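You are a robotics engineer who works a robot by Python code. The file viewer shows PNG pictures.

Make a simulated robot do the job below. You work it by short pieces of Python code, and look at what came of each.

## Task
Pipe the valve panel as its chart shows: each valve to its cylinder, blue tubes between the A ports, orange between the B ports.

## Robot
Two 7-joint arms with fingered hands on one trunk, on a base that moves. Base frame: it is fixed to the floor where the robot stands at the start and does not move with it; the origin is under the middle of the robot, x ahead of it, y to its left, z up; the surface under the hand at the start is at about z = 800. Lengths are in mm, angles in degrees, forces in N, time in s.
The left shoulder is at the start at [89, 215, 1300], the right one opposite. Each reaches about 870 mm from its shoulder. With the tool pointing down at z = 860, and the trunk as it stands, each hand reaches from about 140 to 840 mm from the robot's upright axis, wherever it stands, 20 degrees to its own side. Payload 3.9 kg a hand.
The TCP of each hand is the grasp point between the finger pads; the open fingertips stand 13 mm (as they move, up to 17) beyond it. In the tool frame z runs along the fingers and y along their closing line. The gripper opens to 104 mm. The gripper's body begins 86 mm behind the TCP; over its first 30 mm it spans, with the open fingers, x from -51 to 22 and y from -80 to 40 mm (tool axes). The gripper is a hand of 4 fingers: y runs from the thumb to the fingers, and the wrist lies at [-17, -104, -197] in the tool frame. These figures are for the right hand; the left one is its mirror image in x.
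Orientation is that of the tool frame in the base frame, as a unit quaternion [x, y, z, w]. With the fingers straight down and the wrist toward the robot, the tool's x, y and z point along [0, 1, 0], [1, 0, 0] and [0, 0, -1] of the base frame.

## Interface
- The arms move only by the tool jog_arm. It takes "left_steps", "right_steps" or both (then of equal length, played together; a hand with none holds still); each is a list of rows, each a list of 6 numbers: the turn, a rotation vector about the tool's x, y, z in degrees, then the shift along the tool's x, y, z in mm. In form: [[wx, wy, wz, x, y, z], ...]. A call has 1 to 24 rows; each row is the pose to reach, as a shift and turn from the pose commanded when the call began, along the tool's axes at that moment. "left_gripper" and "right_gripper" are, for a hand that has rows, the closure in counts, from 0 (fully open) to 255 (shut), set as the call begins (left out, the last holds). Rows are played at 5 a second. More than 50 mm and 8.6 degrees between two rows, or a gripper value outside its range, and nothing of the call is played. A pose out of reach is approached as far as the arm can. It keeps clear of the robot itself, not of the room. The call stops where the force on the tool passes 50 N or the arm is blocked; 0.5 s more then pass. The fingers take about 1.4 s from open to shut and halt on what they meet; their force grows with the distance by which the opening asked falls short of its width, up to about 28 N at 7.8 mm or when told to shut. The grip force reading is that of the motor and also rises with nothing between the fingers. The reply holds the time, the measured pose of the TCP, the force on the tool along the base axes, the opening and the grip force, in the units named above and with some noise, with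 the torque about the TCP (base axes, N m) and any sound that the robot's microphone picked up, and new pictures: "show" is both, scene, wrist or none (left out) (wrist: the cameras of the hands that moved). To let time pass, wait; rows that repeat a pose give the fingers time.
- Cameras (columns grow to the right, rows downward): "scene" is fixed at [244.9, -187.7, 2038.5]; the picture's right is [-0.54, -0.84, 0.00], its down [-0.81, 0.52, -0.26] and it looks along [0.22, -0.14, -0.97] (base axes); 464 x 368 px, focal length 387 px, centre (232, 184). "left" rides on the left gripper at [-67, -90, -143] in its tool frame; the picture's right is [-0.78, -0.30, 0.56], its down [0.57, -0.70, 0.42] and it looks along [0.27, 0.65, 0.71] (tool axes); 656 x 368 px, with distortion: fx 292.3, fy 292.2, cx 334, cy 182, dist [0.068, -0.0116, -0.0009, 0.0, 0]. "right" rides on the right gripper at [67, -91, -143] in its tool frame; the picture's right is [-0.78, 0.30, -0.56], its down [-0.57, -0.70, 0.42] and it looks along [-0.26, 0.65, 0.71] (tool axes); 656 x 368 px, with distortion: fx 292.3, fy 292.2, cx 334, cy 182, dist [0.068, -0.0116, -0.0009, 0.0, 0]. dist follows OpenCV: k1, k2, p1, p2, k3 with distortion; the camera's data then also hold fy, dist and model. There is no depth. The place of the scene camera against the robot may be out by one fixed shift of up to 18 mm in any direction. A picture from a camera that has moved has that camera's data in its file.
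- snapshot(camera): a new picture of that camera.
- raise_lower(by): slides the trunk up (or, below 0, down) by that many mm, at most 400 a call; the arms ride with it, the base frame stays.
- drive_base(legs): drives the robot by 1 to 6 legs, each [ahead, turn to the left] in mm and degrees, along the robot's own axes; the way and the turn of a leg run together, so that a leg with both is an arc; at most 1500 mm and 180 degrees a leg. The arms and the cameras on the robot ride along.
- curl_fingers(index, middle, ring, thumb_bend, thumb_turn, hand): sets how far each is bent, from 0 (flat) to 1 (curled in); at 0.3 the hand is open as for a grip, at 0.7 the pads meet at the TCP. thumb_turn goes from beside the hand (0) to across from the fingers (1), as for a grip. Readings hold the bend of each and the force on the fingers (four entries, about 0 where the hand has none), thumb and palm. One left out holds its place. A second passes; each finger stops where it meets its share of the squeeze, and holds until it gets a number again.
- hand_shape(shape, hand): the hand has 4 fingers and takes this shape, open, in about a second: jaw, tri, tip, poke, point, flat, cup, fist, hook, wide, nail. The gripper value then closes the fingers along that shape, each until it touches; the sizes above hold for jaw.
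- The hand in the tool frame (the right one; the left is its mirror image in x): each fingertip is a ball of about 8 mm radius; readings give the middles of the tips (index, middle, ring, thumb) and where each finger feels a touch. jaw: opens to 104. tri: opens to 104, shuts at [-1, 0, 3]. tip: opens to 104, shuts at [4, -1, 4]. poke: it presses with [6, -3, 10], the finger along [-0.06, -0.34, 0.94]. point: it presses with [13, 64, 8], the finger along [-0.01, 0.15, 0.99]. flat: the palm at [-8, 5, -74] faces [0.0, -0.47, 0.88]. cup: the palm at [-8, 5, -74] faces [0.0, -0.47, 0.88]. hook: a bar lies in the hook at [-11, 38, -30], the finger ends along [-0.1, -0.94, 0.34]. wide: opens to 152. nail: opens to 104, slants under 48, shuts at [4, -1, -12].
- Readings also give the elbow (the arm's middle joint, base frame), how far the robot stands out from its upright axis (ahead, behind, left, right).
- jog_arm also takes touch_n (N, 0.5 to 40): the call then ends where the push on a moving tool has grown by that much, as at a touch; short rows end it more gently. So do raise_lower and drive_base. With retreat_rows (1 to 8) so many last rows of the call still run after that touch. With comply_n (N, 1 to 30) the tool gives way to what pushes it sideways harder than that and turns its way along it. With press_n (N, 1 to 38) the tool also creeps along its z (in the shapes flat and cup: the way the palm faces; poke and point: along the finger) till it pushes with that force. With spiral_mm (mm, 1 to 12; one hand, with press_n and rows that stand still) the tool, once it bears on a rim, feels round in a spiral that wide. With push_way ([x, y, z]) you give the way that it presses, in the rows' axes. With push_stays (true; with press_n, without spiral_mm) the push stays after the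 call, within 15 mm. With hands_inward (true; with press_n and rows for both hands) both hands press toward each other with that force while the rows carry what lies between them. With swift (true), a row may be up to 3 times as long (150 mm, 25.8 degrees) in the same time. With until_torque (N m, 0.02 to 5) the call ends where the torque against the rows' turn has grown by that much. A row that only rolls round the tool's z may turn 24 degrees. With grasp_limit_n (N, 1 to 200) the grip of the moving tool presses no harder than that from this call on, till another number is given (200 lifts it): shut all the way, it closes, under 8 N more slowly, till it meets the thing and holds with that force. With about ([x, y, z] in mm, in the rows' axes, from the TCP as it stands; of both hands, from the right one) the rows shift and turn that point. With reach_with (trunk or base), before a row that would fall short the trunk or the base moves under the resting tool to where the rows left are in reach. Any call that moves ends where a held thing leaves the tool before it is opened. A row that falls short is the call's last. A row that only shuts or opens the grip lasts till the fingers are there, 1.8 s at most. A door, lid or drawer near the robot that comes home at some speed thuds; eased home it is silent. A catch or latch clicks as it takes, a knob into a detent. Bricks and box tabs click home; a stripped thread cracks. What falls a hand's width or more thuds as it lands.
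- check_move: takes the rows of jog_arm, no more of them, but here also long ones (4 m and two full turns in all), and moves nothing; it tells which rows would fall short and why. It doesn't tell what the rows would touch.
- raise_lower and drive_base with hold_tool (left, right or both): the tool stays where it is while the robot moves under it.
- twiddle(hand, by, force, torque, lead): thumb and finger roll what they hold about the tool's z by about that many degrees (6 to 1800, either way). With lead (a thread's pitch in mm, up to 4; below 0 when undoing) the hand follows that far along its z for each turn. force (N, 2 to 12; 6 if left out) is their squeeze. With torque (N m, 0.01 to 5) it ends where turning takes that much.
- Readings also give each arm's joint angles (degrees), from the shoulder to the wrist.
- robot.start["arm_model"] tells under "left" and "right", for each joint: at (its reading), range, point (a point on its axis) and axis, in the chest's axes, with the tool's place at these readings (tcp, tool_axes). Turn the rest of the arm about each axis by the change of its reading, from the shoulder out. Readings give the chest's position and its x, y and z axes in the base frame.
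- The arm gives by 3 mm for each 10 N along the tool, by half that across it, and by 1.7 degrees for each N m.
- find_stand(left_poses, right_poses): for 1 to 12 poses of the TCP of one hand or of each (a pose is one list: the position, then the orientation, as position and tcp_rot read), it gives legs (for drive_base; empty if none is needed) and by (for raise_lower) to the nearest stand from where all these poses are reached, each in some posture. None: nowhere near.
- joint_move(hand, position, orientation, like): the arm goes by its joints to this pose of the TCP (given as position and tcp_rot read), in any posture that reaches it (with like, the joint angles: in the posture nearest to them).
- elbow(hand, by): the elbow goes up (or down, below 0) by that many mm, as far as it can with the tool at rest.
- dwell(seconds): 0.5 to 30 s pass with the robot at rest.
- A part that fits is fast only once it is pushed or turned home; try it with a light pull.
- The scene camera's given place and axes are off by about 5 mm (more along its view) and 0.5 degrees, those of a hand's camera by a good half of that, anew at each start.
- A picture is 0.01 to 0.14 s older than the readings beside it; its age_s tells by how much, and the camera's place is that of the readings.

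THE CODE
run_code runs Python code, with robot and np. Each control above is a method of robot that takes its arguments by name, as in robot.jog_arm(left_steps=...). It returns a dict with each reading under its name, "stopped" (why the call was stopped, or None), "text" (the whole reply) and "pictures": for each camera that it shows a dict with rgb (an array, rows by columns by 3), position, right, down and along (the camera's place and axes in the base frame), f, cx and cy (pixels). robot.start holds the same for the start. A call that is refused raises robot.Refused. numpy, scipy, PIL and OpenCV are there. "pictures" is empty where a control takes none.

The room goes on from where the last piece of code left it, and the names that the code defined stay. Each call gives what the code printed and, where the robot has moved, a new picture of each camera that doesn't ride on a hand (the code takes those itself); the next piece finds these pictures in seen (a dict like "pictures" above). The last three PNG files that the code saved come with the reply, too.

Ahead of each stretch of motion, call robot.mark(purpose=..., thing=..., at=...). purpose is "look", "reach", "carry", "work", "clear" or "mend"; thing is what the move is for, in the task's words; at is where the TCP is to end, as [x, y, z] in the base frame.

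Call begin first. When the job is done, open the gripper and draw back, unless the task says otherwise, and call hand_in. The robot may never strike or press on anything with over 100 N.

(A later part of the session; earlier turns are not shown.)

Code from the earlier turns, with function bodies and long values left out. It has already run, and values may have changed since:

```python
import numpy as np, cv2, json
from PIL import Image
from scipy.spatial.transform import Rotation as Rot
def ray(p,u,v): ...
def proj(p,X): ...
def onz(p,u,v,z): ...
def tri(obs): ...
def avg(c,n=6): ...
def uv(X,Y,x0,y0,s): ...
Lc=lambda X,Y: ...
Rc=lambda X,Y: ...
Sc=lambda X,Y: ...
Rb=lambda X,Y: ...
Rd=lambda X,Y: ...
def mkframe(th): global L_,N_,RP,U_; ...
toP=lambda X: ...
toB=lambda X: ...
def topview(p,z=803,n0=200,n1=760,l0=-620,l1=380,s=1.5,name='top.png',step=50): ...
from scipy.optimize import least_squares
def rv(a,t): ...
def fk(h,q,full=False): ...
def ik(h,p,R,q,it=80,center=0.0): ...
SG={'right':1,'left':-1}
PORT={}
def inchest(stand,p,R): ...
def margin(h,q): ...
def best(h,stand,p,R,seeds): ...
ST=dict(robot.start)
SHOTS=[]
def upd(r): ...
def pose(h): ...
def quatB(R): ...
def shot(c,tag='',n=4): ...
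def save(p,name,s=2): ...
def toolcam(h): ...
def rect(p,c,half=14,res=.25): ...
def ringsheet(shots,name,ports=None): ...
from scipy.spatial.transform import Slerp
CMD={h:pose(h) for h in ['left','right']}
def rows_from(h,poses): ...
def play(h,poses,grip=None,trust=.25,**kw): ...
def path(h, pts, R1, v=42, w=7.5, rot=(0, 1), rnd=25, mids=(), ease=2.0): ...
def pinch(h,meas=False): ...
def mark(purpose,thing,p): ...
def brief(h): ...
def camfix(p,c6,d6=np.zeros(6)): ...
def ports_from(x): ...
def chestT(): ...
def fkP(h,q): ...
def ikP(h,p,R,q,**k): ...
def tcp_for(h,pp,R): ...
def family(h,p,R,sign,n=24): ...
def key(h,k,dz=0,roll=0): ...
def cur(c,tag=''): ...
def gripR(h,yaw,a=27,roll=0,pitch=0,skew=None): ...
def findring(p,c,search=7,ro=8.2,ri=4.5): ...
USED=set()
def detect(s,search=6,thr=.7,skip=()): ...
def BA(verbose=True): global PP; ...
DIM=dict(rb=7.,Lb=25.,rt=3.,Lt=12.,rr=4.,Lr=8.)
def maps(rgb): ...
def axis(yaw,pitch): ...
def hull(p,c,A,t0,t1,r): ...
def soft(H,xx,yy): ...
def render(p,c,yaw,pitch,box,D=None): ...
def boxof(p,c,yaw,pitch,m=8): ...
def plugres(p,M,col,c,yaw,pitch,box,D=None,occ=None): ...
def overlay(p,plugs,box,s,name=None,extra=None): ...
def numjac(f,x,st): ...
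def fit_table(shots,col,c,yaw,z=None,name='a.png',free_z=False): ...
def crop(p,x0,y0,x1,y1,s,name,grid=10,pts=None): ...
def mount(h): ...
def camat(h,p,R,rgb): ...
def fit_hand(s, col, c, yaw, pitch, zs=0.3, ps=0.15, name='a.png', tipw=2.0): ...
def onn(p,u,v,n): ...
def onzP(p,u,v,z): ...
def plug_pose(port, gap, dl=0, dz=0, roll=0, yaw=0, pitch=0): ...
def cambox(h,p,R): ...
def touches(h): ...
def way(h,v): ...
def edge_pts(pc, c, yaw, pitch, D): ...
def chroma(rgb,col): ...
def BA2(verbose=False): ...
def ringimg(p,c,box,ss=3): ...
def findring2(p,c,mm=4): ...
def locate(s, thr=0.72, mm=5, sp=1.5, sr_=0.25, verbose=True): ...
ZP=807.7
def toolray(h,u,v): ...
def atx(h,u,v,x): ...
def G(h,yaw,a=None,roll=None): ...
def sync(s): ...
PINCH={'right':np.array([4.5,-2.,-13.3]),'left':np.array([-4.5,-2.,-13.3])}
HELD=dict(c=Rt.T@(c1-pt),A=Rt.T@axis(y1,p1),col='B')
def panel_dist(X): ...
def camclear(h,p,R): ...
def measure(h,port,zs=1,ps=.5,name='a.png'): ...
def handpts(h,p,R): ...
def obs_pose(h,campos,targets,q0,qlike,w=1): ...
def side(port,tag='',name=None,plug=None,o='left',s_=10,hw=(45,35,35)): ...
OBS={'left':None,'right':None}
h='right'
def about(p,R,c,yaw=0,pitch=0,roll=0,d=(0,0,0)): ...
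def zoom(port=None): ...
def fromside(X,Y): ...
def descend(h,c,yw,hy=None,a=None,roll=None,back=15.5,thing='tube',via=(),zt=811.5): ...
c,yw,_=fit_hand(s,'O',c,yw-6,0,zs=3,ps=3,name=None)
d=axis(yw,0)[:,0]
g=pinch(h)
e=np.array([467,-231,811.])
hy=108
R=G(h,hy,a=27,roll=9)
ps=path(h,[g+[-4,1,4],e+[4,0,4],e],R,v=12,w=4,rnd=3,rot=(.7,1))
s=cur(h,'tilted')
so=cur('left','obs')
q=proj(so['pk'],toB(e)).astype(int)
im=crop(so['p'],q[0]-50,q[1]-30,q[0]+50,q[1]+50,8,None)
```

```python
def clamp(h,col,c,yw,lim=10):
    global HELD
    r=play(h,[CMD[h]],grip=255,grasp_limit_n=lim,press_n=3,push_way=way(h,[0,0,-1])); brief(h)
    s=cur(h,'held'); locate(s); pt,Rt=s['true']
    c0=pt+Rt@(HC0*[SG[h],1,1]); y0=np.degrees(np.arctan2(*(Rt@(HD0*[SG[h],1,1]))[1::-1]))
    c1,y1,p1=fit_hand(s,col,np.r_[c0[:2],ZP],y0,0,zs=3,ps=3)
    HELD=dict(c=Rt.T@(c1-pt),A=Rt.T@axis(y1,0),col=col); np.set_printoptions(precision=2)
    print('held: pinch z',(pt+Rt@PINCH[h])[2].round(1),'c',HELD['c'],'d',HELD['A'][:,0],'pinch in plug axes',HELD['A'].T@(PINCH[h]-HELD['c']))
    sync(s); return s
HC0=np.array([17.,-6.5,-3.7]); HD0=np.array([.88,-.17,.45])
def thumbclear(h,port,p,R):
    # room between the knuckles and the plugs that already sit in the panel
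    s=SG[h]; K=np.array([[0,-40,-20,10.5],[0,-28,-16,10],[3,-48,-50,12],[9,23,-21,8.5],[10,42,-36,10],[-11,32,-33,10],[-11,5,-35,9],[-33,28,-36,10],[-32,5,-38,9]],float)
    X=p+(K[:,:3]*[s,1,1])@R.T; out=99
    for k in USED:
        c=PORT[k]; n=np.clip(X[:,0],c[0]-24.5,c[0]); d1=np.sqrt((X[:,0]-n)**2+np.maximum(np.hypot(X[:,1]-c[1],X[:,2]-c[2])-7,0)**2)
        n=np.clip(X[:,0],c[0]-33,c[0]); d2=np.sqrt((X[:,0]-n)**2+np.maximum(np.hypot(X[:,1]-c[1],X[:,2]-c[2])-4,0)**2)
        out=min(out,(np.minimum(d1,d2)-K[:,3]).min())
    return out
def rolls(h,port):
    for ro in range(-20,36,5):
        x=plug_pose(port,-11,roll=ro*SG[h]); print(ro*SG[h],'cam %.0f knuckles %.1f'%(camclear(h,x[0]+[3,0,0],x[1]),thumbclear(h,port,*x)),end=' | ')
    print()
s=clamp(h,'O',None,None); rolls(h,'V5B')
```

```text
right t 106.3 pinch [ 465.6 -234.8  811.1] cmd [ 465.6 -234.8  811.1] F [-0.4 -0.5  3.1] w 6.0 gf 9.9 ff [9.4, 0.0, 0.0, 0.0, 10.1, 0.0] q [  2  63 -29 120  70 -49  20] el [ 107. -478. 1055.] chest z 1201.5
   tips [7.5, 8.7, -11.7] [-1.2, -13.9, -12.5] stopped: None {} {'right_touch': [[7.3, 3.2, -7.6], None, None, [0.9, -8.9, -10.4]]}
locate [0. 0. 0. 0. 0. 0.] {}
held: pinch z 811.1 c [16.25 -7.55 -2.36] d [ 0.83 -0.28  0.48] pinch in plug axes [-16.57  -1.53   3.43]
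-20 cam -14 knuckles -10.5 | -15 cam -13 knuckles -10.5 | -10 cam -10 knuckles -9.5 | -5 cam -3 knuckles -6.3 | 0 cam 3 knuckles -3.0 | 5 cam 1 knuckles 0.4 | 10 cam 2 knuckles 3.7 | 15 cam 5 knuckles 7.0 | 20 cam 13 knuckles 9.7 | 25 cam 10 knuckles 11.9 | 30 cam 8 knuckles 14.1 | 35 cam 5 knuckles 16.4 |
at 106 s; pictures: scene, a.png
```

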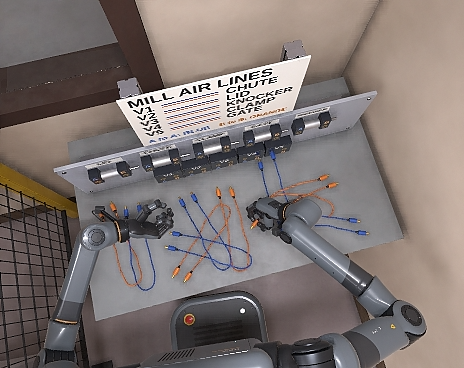

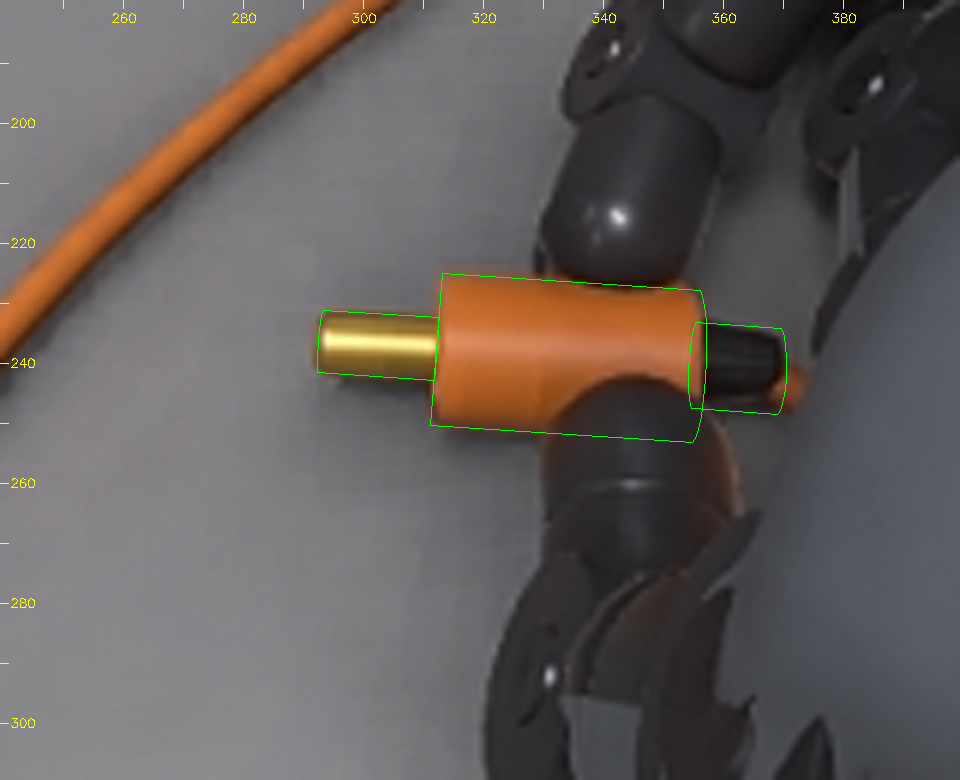

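```python
def maps(rgb):
    f=rgb.astype(np.float32)+4; R_,G_,B_=f[...,0],f[...,1],f[...,2]
    sm=lambda x,a,b:np.clip((x-a)/(b-a),0,1)
    blue=sm((B_-R_)/(B_+R_+20),.08,.32)
    warm=sm((R_-B_)/(R_+B_+20),.12,.36); gr=(G_-B_)/np.maximum(R_-B_,1)
    T=np.maximum(warm*sm(gr,.46,.58),sm(G_-B_,22,55)*sm(gr,.6,.8))
    return dict(B=blue,O=warm*sm(gr,.58,.46),T=T)
def fit2(s,so,col,c,yaw,pitch,zs=.15,ps=.1):
    x=np.r_[c,yaw,pitch].astype(float); x0=x.copy(); V=[(t['pk'],maps(t['p']['rgb'])) for t in (s,so) if t is not None]
    for it,bl in enumerate([1.5,.6,0]):
        W=[]
        for i,(pc,M) in enumerate(V):
            Mb={k:cv2.GaussianBlur(v,(0,0),bl) if bl else v for k,v in M.items()}
            b=boxof(pc,x[:3],x[3],x[4],8 if i==0 else 4); sl=np.s_[b[1]:b[3],b[0]:b[2]]
            xx,yy=np.meshgrid(np.arange(b[0],b[2]),np.arange(b[1],b[3])); A=axis(x[3],x[4])
            tipz=soft(hull(pc,x[:3],A,-1,14,7),xx,yy); front=soft(hull(pc,x[:3],A,-4,3,11),xx,yy); allz=soft(hull(pc,x[:3],A,-26,3,10.5),xx,yy)
            W.append((pc,b,Mb[col][sl],Mb['T'][sl],tipz,front,allz,1 if i==0 else 2.))
        def f(x):
            out=[]
            for pc,b,Mc,Mt,tipz,front,allz,w in W:
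                B,T,_=render(pc,x[:3],x[3],x[4],b); eb=B-Mc
                out+=[w*(eb*front+np.minimum(eb,0)*(1-front)*allz*.6).ravel(),(w*2*(T-Mt)*tipz).ravel()]
            return np.concatenate(out+[[(x[2]-x0[2])*zs*10,(x[4]-x0[4])*ps*10]])
        x=least_squares(f,x,jac=lambda x:numjac(f,x,[.1,.1,.15,.3,.5]),max_nfev=15).x
    return x[:3],x[3],x[4]
def other(h): return 'left' if h=='right' else 'right'
def gam(im,g=.6): return (255*(im/255.)**g).astype(np.uint8)
def sideim(so,port,plug,s_=14,hw=24):
    q=proj(so['pk'],toB(PORT[port]-[18,0,0])).round().astype(int); hw=int(np.clip(34*292/np.linalg.norm(toB(PORT[port])-so['pk']['position']),18,45))
    x0=int(np.clip(q[0]-hw,0,656-2*hw)); y0=int(np.clip(q[1]-hw,0,368-2*hw)); box=[x0,y0,x0+2*hw,y0+2*hw]; s_=int(np.ceil(600/(2*hw)))
    ims=[cv2.resize(gam(overlay(so['pk'],pl,box,s_,None,extra=proj(so['pk'],toB([PORT[port],PORT[port]-[45,0,0]]))),.7),(600,600)) for pl in([],[plug])]
    if proj(so['pk'],toB(PORT[port]+[0,0,20]))[1]>proj(so['pk'],toB(PORT[port]))[1]: ims=[i[::-1,::-1] for i in ims]
    return ims
def measure2(h,port,use_obs=True,update=True):
    global HELD
    s=cur(h,'at '+port); locate(s); pt,Rt=s['true']; A=Rt@HELD['A']; so=None
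    if use_obs: so=cur(other(h),'obs '+port); x=locate(so,thr=.75,verbose=False); print('obs',x.round(2),len(so['rings']))
    y0=np.degrees(np.arctan2(A[1,0],A[0,0])); p0=np.degrees(np.arcsin(A[2,0])); c0=pt+Rt@HELD['c']
    c,y,pi=fit2(s,so,HELD['col'],c0,y0,p0,**({} if use_obs else dict(zs=2,ps=2)))
    tip=c+DIM['Lt']*axis(y,pi)[:,0]; np.set_printoptions(precision=2)
    print('slip',c-c0,round(y-y0,1),round(pi-p0,1),'| yaw %.1f pitch %.1f'%(y,pi),'tip-port',tip-PORT[port])
    u0=270 if h=='right' else 298
    ims=[gam(overlay(s['pk'],[(c,y,pi)],[u0,190,u0+100,290],6,None,extra=proj(s['pk'],toB(PORT[port]))))]
    if use_obs: ims+=sideim(so,port,(c,y,pi))
    Image.fromarray(np.hstack(ims)).save('a.png')
    if update:
        Q=axis(y,pi)@axis(y0,p0).T; HELD=dict(HELD,c=Rt.T@(c-pt),A=Rt.T@Q@A); CMD[h]=(pt.copy(),Rt.copy())
    return s,c,y,pi
def carry(h,port,via,roll,gap=8,dz=5,thing='',v=30,rot=(.08,.85),rnd=18,lim=24,mids=(),touch=None):
    pp,RR=plug_pose(port,gap,dz=dz,roll=roll); g=pinch(h); e=pp+RR@PINCH[h]
    ps=[(CMD[h][0]+[0,0,z],CMD[h][1]) for z in(3,9)]
    keep=CMD[h]; CMD[h]=ps[-1]; ps+=path(h,[g+[0,0,28]]+list(via)+[e+[-16,0,4],e],RR,v=v,rnd=rnd,rot=rot,mids=mids); CMD[h]=keep
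    ck=robot.check_move(**{h+'_steps':rows_from(h,ps[1::2][:23]+ps[-1:])})['text'].split('\n')[0]
    cl=min(camclear(h,*x) for x in ps); print(len(ps),'rows',ck,'cam clear',round(cl))
    if 'every row' not in ck or cl<3: return None
    mark('carry',thing,pp)
    r=play(h,ps,grip=255,grasp_limit_n=lim,trust=0); brief(h); return r
r=carry(h,'V5B',[[500,-320,885],[560,-392,880]],20,thing='orange tube to V5 port B')
if r and not r['stopped']: s,cn,yn,pn=measure2(h,'V5B')
```

```text
23 rows every row is in reach cam clear 19
right t 111.4 pinch [ 632.6 -382.9  865.2] cmd [ 630.7 -383.5  865.5] F [ 0.3  0.1 -0.1] w 4.2 gf 11.3 ff [13.7, 0.0, 0.0, 0.1, 12.4, 0.1] q [ 22  40 -24  96  26 -94 141] el [ 214. -401. 1002.] chest z 1202.0
   tips [8.0, 7.4, -11.4] [-1.2, -13.9, -12.5] stopped: None {} {'right_touch': [[5.1, 3.0, -7.7], None, None, [0.2, -9.2, -8.8]]}
locate [ 0.1   2.78 -1.78 -0.14  0.03  0.05] {'KNOCKERA': (0.97, [0.0, -0.1])}
obs [-0.7  -1.69  0.53  0.25 -0.04 -0.24] 10
slip [ 0.25 -0.61  1.67] -1.3 0.1 | yaw -1.2 pitch 0.1 tip-port [-7.64  1.97  4.9 ]
at 111 s; pictures: scene, a.png
```

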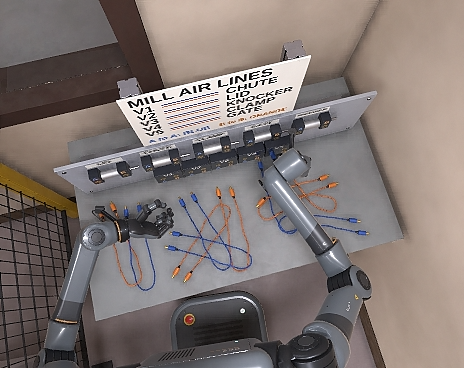

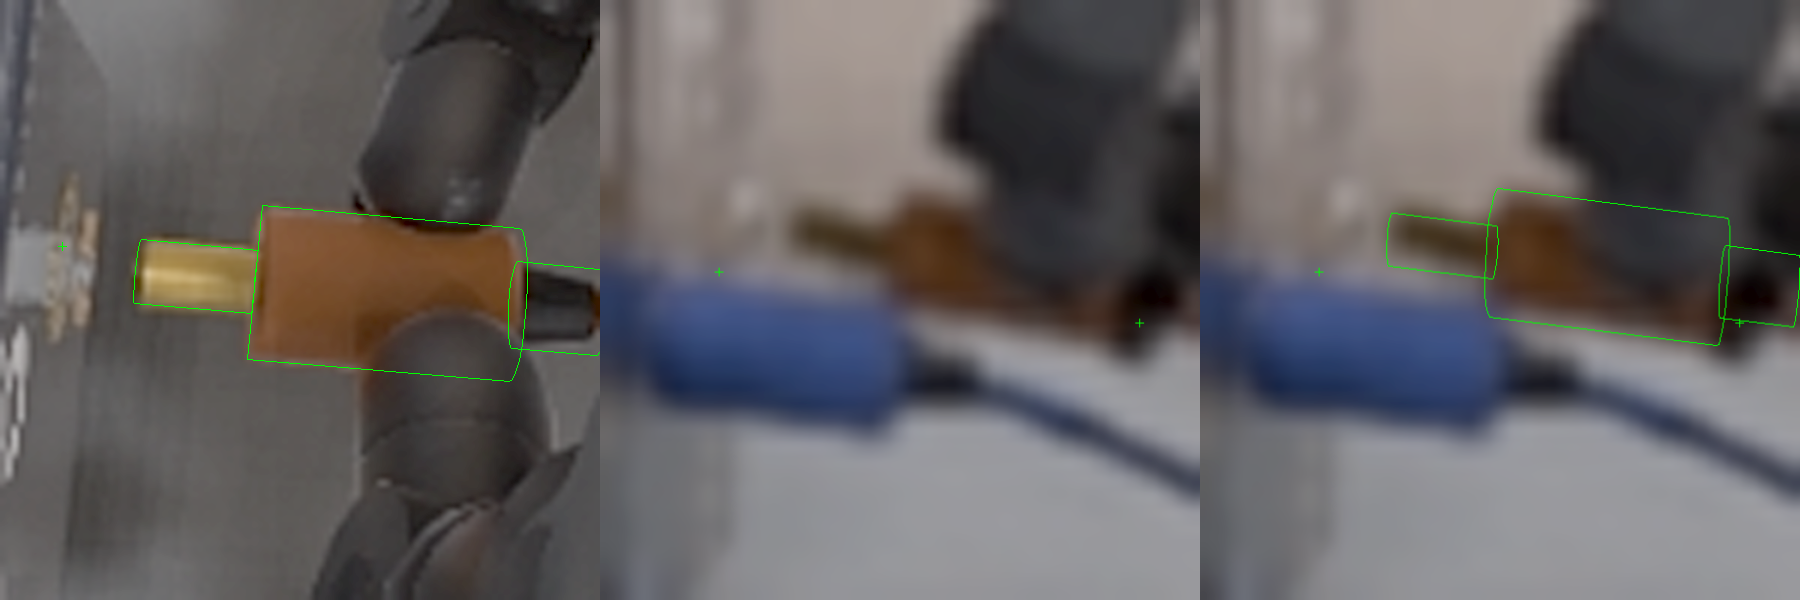

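```python
def rectside(so,port,l=None,n0=-48,n1=8,z0=-16,z1=22,s_=18,g=.7):
    c=PORT[port]; l=c[1] if l is None else l
    nn,zz=np.meshgrid(c[0]+n0+(np.arange((n1-n0)*s_)+.5)/s_,c[2]+z1-(np.arange((z1-z0)*s_)+.5)/s_)
    q=proj(so['pk'],toB(np.stack([nn.ravel(),np.full(nn.size,l),zz.ravel()],1))).astype(np.float32)
    im=gam(cv2.remap(so['p']['rgb'],q[:,0].reshape(nn.shape),q[:,1].reshape(nn.shape),cv2.INTER_LANCZOS4),g).copy()
    for n in range(n0//5*5+5,n1,5):
        for z in range(z0//5*5+5,z1,5): cv2.circle(im,(int((n-n0)*s_),int((z1-z)*s_)),2 if z else 3,(0,255,0),-1)
        cv2.putText(im,str(n),(int((n-n0)*s_)-12,14),0,.45,(255,255,0),1)
    for z in range(z0//5*5+5,z1,5): cv2.putText(im,str(z),(2,int((z1-z)*s_)+5),0,.45,(255,255,0),1)
    return im
so=SHOTS[-1]; so['p']['rgb']=avg('left',16)['rgb']; so['pk']['rgb']=so['p']['rgb']
a=rectside(so,'V5B',l=cn[1]); b=rectside(so,'V5A',z0=-14,z1=14)
Image.fromarray(np.vstack([a,b])).save('a.png')
Image.fromarray(gam(crop(dict(s['p'],rgb=avg('right',12)['rgb']),280,212,380,262,14,None))).save('b.png')
```

```text
at 111 s; pictures: a.png, b.png
```

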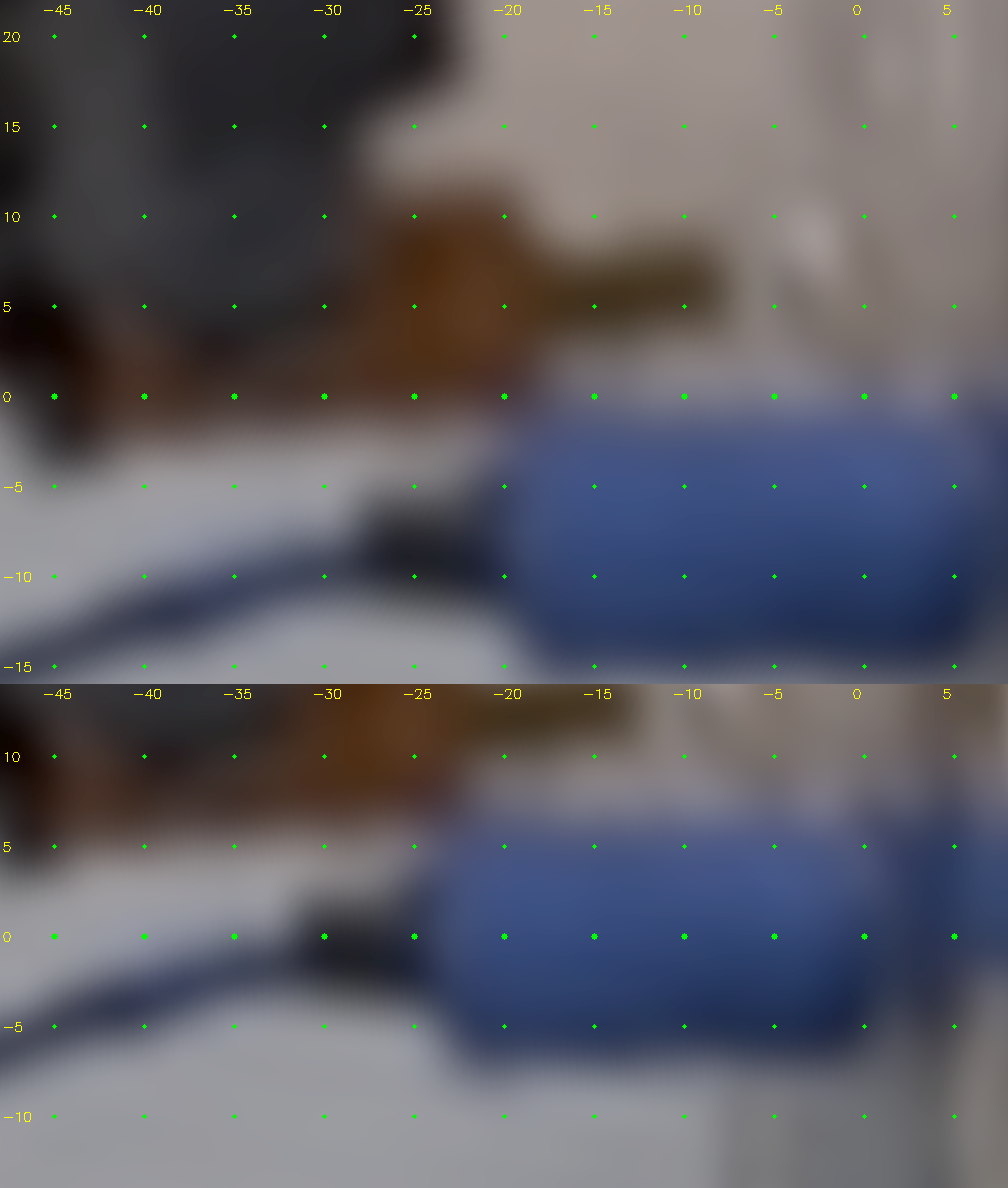

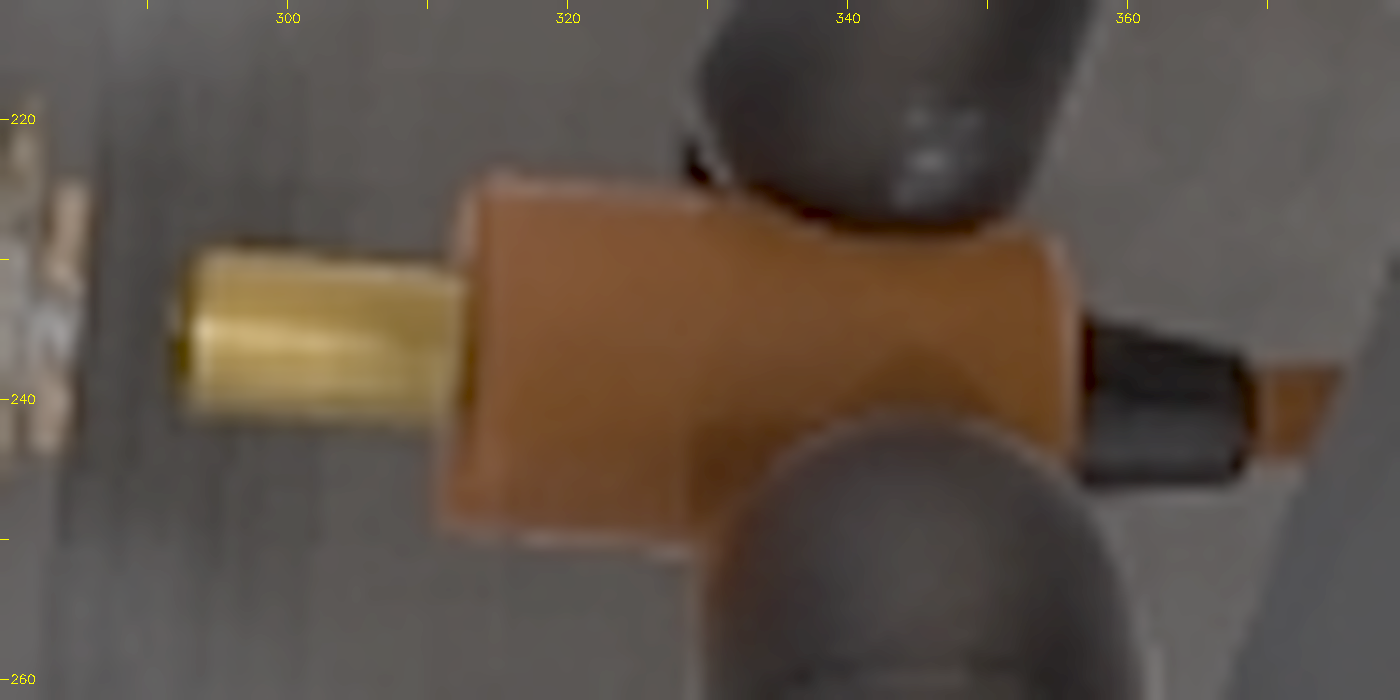

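```python
def set_tip(h,port,s,tipz,pitch):
    global HELD
    pt,Rt=s['true']; A=Rt@HELD['A']; y0=np.degrees(np.arctan2(A[1,0],A[0,0])); p0=np.degrees(np.arcsin(A[2,0])); c0=pt+Rt@HELD['c']
    c0[2]=PORT[port][2]+tipz-DIM['Lt']*np.sin(np.radians(pitch))
    c,y,pi=fit2(s,None,HELD['col'],c0,y0,pitch,zs=5,ps=5)
    HELD=dict(HELD,c=Rt.T@(c-pt),A=Rt.T@axis(y,pi)@axis(y0,p0).T@A); CMD[h]=(pt.copy(),Rt.copy())
    print('tip-port',(c+DIM['Lt']*axis(y,pi)[:,0]-PORT[port]).round(2),'yaw %.1f pitch %.1f'%(y,pi),'pinch in plug axes',(HELD['A'].T@(PINCH[h]-HELD['c'])).round(1),'d',HELD['A'][:,0].round(3))
def cur_roll(h):
    A=CMD[h][1]@HELD['A']; return Rot.from_matrix(A).as_euler('ZYX',degrees=True)[2]
def heard(r): return r.get('heard')
def insert(h,port,thing,pitch=0,dl=0,dz=0,first=5.,push=15.5):
    ro=cur_roll(h); P_=lambda gap:plug_pose(port,gap,dl=dl,dz=dz,roll=ro,pitch=pitch)
    end=P_(-11); print('cam clear at end',round(camclear(h,end[0]+[2,0,0],end[1]),1),'knuckles',round(thumbclear(h,port,*end),1))
    mark('work',thing,end[0])
    p0,R0=CMD[h]; p1,R1=P_(3.5); sl=Slerp([0,1],Rot.from_matrix([R0,R1]))
    fwd=np.array([1,0,0.]); pe=P_(0)[0]
    ps=[(p0+(p1-p0)*.55,sl(.55).as_matrix()),(p1,R1)]+[(pe+fwd*x,R1) for x in np.r_[-1.5,np.arange(0,first+.1,1.66)]]
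    r=play(h,ps,touch_n=3.5,trust=0); brief(h); depth=(CMD[h][0]-pe)[0]
    if r['stopped']: print('stopped at depth',round(depth,1),(CMD[h][0]-pe).round(1)); INS.update(pe=pe,R=R1); return False
    r=play(h,[(pe+fwd*x,R1) for x in np.r_[np.arange(first+2,push+.1,1.7),push]],touch_n=22,trust=0); brief(h); INS.update(pe=pe,R=R1)
    print('HEARD',heard(r),'depth',(pose(h)[0]-pe).round(1)); return heard(r)
INS={}
set_tip(h,'V5B',s,6.2,4.5)
ok=insert(h,'V5B','orange tube into V5 port B',pitch=2)
zoom('V5B');
```

```text
tip-port [-7.57  2.03  6.2 ] yaw -0.9 pitch 4.5 pinch in plug axes [-16.8  -1.5   2.6] d [ 0.86 -0.3   0.41]
cam clear at end 6.3 knuckles 8.5
STOP/short: stopped in row 7 (right hand): the force on the tool changed by as much as was asked; the commanded pose now lies on the row's line, as far along as the tool got [ 0.5 -1.2  0.9]
right t 113.5 pinch [ 643.9 -384.4  859.6] cmd [ 643.9 -384.4  859.6] F [-0.9  0.1  0.2] w 4.2 gf 17.2 ff [16.6, 0.0, 0.1, 0.0, 15.6, 0.1] q [ 26  39 -25  91  28 -94 139] el [ 231. -396. 1006.] chest z 1202.0
   tips [8.0, 7.4, -11.4] [-1.2, -13.9, -12.5] stopped: stopped in row 7 (right hand): the force on the tool changed by as much as was asked; the commanded pose now lies on the row's line, as far along as the tool got {'stopped in row 7 (right hand)': "the force on the tool changed by as much as was asked; the commanded pose now lies on the row's line, as far along as the tool got"} {'right_touch': [[4.6, 2.9, -5.1], None, None, [1.2, -8.9, -8.1]]}
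stopped at depth 5.5 [ 5.5 -1.2  0.9]
at 114 s; pictures: scene, a.png
```

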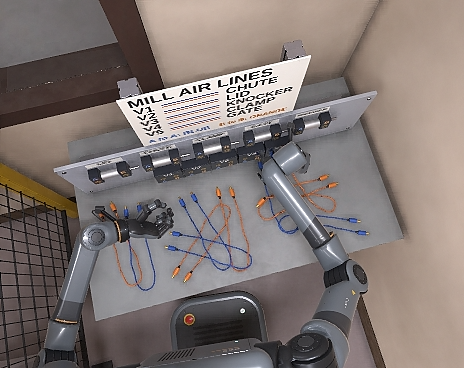

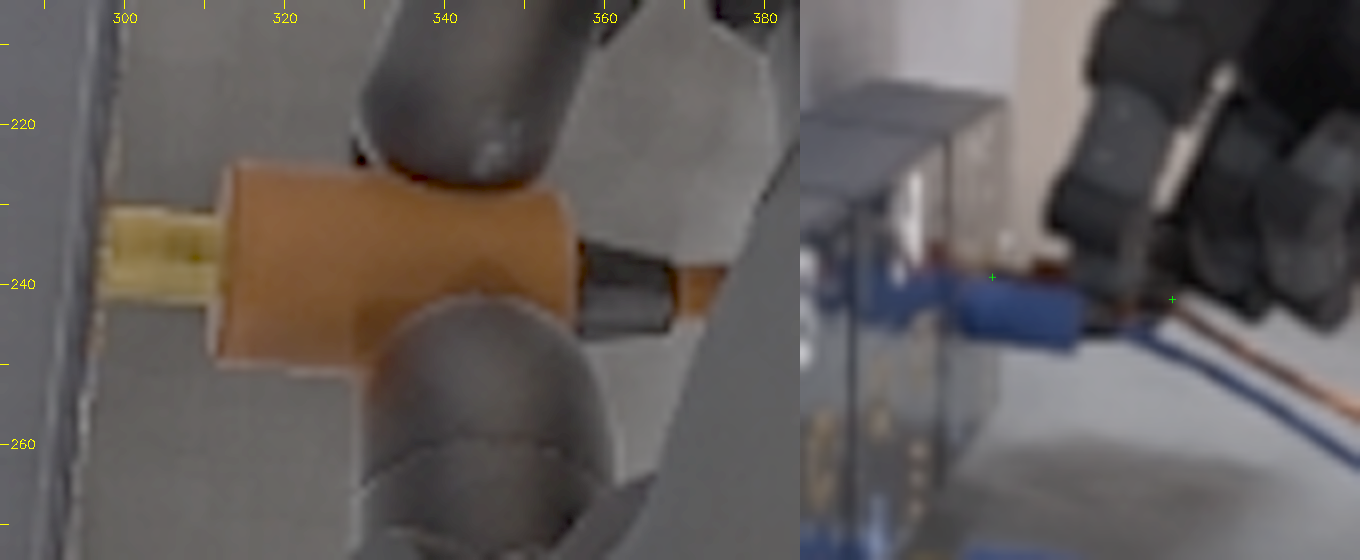

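```python
def push_home(h,dist,lat=(0,0)):
    p,R=CMD[h]; xs=np.r_[np.arange(1.7,dist,1.7),dist,dist]
    r=play(h,[(p+[x,lat[0],lat[1]],R) for x in xs],touch_n=24,trust=0); brief(h); print('HEARD',heard(r),'moved',(pose(h)[0]-p).round(1)); return r
r=push_home(h,12)
zoom('V5B');
```

```text
right t 115.5 pinch [ 651.5 -386.2  858.7] cmd [ 655.9 -384.4  859.6] F [-9.6  2.3 -0.2] w 4.2 gf 23.9 ff [21.8, 0.1, 0.0, 0.0, 21.8, 0.0] q [ 28  38 -25  89  28 -94 138] el [ 241. -390. 1008.] chest z 1202.0
   tips [8.0, 7.4, -11.4] [-1.9, -13.1, -13.1] stopped: None {} {'right_touch': [[3.2, 2.9, -5.5], None, None, [0.7, -8.4, -6.4]]}
HEARD None moved [ 7.5 -1.9 -0.9]
at 115 s; pictures: scene, a.png
```

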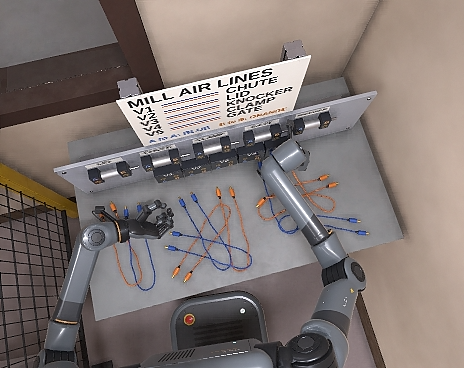

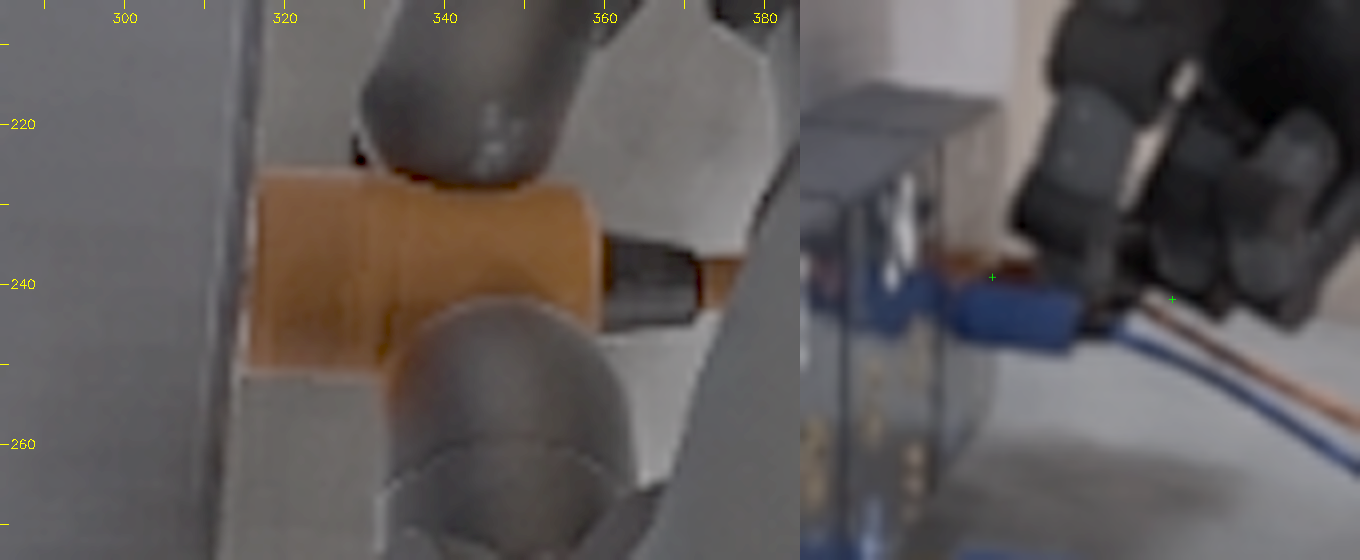

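```python
r=push_home(h,5)
zoom('V5B');
```

```text
right t 116.7 pinch [ 653.3 -386.4  860.3] cmd [ 660.9 -384.4  859.6] F [-14.4   1.9  -2.2] w 4.2 gf 24.0 ff [22.1, 0.0, 0.1, 0.1, 22.8, 0.0] q [ 28  38 -26  88  28 -94 138] el [ 246. -393. 1012.] chest z 1201.6
   tips [8.0, 7.4, -11.4] [-1.9, -13.1, -13.1] stopped: None {'heard': 'snap'} {'right_touch': [[2.9, 3.8, -5.4], None, None, [0.0, -7.6, -8.3]]}
HEARD snap moved [-2.6 -2.   0.7]
at 117 s; pictures: scene, a.png
```

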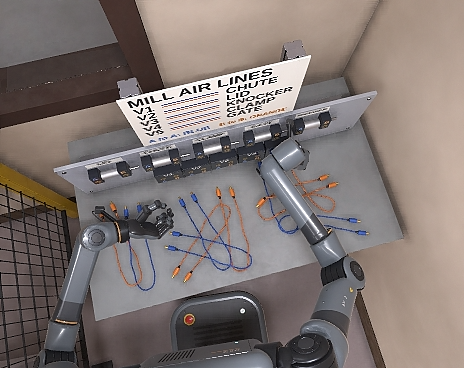

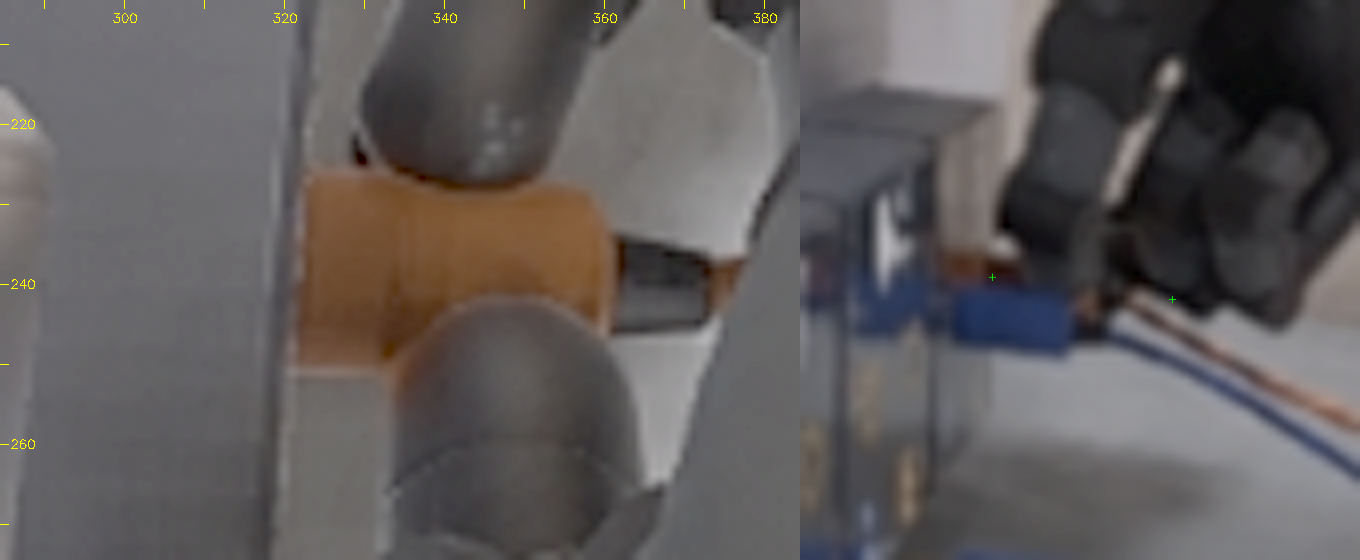

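```python
def release(h,port,thing,back=None,opening=200):
    p,R=CMD[h]; F=-toP(ST[h+'_ft_force'])[0]; b=F*.5 if back is None else back
    mark('work',thing,p+[-b-3,0,0])
    r=play(h,[(p+[-x,0,0],R) for x in(b*.5,b+1,b+3,b+3,b+3)],trust=0); brief(h); F=toP(ST[h+'_ft_force'])
    print('PULL',F.round(1))
    if F[0]<2: return False
    USED.add(port); p,R=CMD[h]
    mark('clear',thing,p+[-20,0,40])
    r=play(h,[(p+[1.5,0,0],R)],grip=opening,trust=0)
    return True
ok=release(h,'V5B','orange tube in V5 port B'); print(ok); brief(h)
so=cur('left','obs'); locate(so,thr=.75,verbose=False)
Image.fromarray(gam(crop(so['p'],280,100,500,300,5,None,grid=0)[::-1,::-1],.7)).save('b.png')
```

```text
right t 118.1 pinch [ 650.7 -385.   859.2] cmd [ 650.7 -384.4  859.6] F [3.5 1.1 0.9] w 4.2 gf 23.2 ff [17.4, 0.0, 0.0, 0.0, 18.0, 0.1] q [ 27  38 -25  90  28 -94 138] el [ 238. -396. 1012.] chest z 1201.9
   tips [8.0, 7.4, -11.4] [0.2, -14.2, -13.0] stopped: None {} {'right_touch': [[4.5, 3.2, -7.0], None, None, [2.4, -9.0, -7.3]]}
PULL [3.5 1.1 0.9]
True
right t 118.8 pinch [ 649.5 -385.4  858.8] cmd [ 652.2 -384.4  859.6] F [-0.   0.4  0.3] w 7.5 gf 0.1 ff [0.1, 0.0, 0.1, 0.1, 0.5, 0.1] q [ 27  38 -25  89  28 -94 138] el [ 238. -396. 1012.] chest z 1202.6
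   tips [7.9, 10.3, -11.2] [0.1, -17.8, -11.9] stopped: None {} {'right_touch': [None, None, None, [-0.1, -9.6, -8.7]]}
at 119 s; pictures: scene, b.png
```

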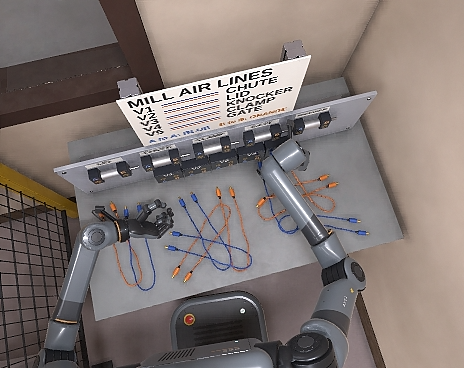

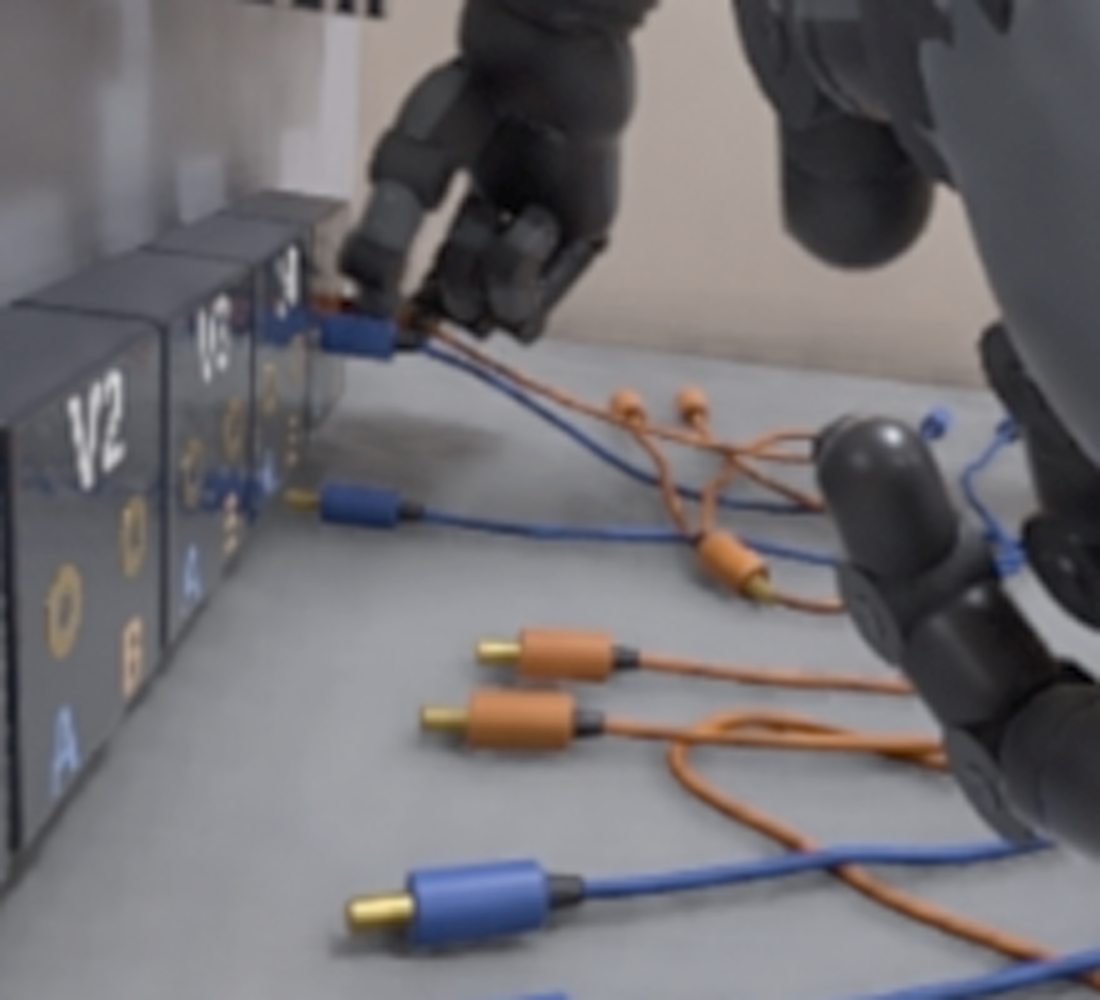

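```python
def go(h,via,R,purpose,thing,grip=None,rot=(.1,.9),v=38,rnd=18,mids=(),touch=None):
    ps=path(h,via,R,v=v,rnd=rnd,rot=rot,mids=mids)
    ck=robot.check_move(**{h+'_steps':rows_from(h,ps[1::2][:23]+ps[-1:])})['text'].split('\n')[0]
    cl=min(camclear(h,*x) for x in ps); print(len(ps),'rows',ck,'cam clear',round(cl))
    if 'every row' not in ck or cl<2: return None
    mark(purpose,thing,ps[-1][0])
    r=play(h,ps,grip=grip,**({'touch_n':touch} if touch else {})); brief(h); return r
def look(h,tag,c,w=110,name='a.png',raw='b.png'):
    s=cur(h,tag); locate(s); s['pc']=s['pk']
    if raw: Image.fromarray(gam(cv2.resize(s['p']['rgb'],None,fx=2,fy=2,interpolation=cv2.INTER_CUBIC),.75)).save(raw)
    if name: Image.fromarray(gam(topview(s['pk'],z=806,l0=int(c[1]-w),l1=int(c[1]+w),n0=int(c[0]-w),n1=int(c[0]+w),s=4,name=None,step=20),.7)).save(name)
    return s
g=pinch(h)
r=go(h,[g+[-12,0,22],g+[-55,10,45],[535,-285,880],[527,-272,850]],G(h,108),'reach','orange tube',rot=(.2,.95))
s=look(h,'hover O4a',[520,-280])
```

```text
21 rows every row is in reach cam clear 11
right t 123.6 pinch [ 525.9 -274.1  849.5] cmd [ 526.7 -272.5  849.9] F [-0.7 -0.5  0.1] w 22.6 gf 0.1 ff [0.0, 0.0, 0.0, 0.0, 0.0, 0.1] q [ 11  58 -23 110  76 -62  15] el [ 146. -466. 1047.] chest z 1202.8
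   tips [8.8, 18.5, -11.1] [1.2, -20.9, -13.4] stopped: None {} {}
locate [-1.91  1.37 -1.53 -0.03  0.08  0.14] {'V3A': (0.97, [0.0, 0.0]), 'V3B': (0.97, [0.0, -0.0]), 'V4A': (0.97, [0.0, -0.0]), 'V4B': (0.97, [-0.0, -0.0])}
at 124 s; pictures: scene, b.png, a.png
```

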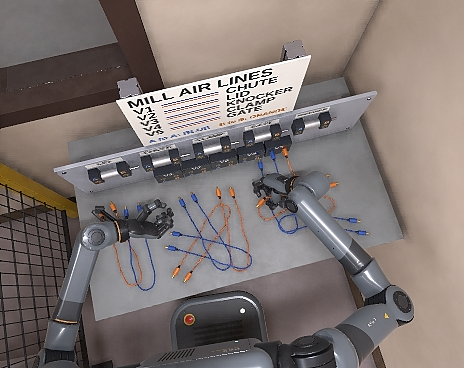

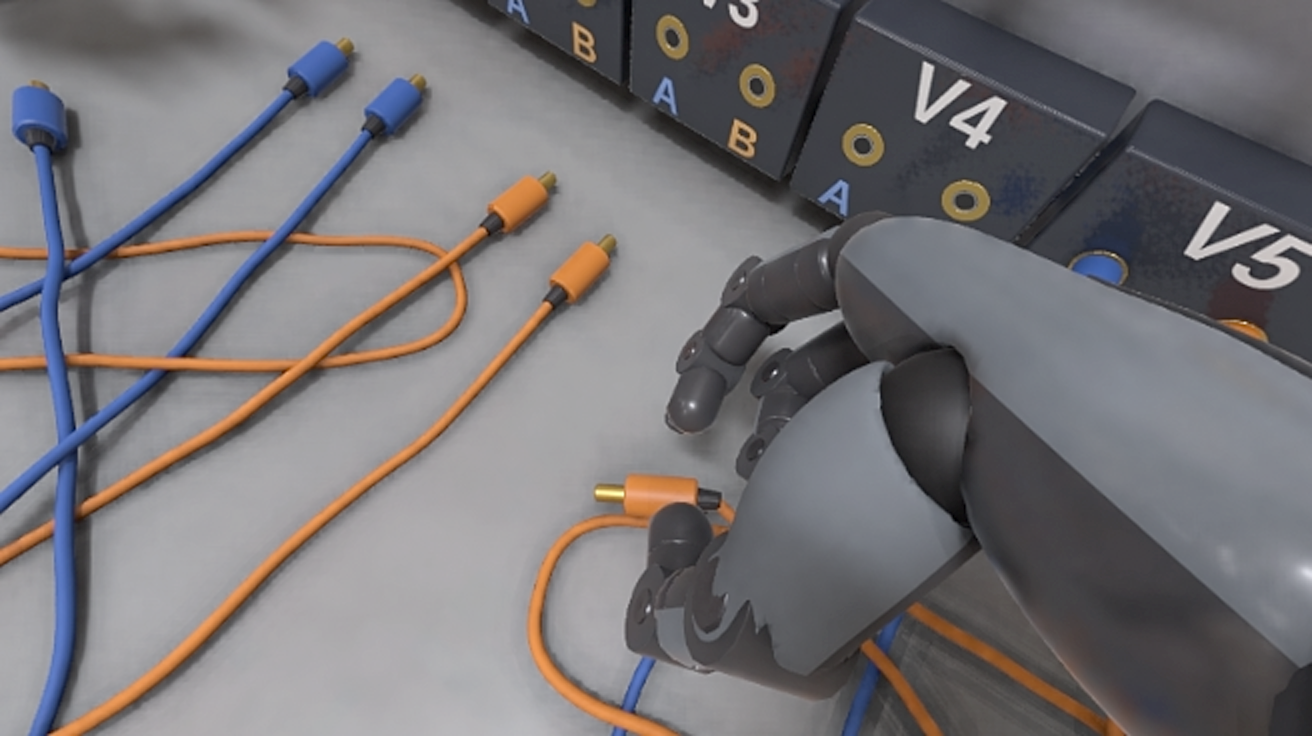

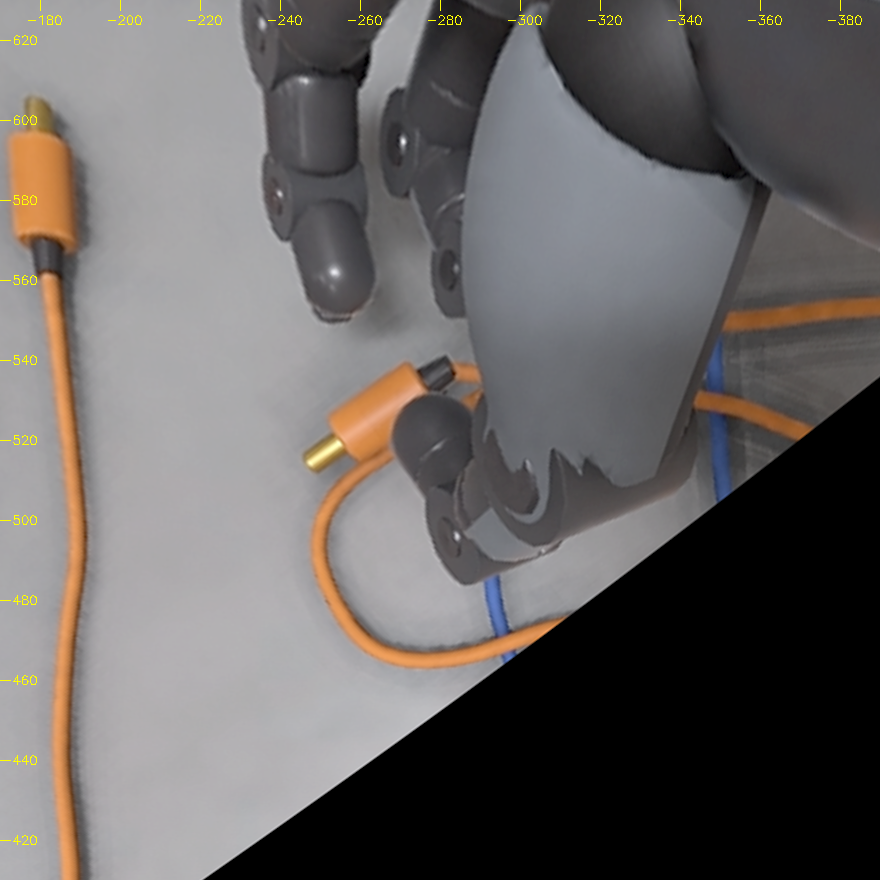

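```python
c,yw=fit_table([s],'O',[520,-256],128,name='b.png'); print(c,yw)
sync(s)
descend(h,c,yw,hy=yw-12,a=20,roll=13,back=16,thing='orange tube',zt=812)
s=cur(h,'down'); locate(s); crop(s['p'],260,150,420,320,5,'a.png');
```

```text
[ 518.93 -255.4   807.7 ] 126.35743477471485
STOP/short: stopped in row 4 (right hand): the force on the tool changed by as much as was asked; the commanded pose now lies on the row's line, as far along as the tool got [ 1.8 -1.   3.7]
right t 126.2 pinch [ 530.2 -269.3  813.2] cmd [ 530.2 -269.3  813.2] F [ 0.7 -0.4  0.1] w 22.7 gf 0.0 ff [0.2, 0.0, 0.1, 0.0, 0.0, 0.1] q [ 16  55 -30 105  71 -63   8] el [ 167. -455. 1040.] chest z 1202.8
   tips [9.4, 17.5, -11.7] [1.2, -20.9, -13.4] stopped: stopped in row 4 (right hand): the force on the tool changed by as much as was asked; the commanded pose now lies on the row's line, as far along as the tool got {'stopped in row 4 (right hand)': "the force on the tool changed by as much as was asked; the commanded pose now lies on the row's line, as far along as the tool got"} {}
locate [-1.2   1.4  -1.11  0.03  0.04  0.06] {'V4A': (0.97, [0.0, 0.2]), 'V4B': (0.96, [0.0, -0.2])}
at 126 s; pictures: scene, b.png, a.png
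```

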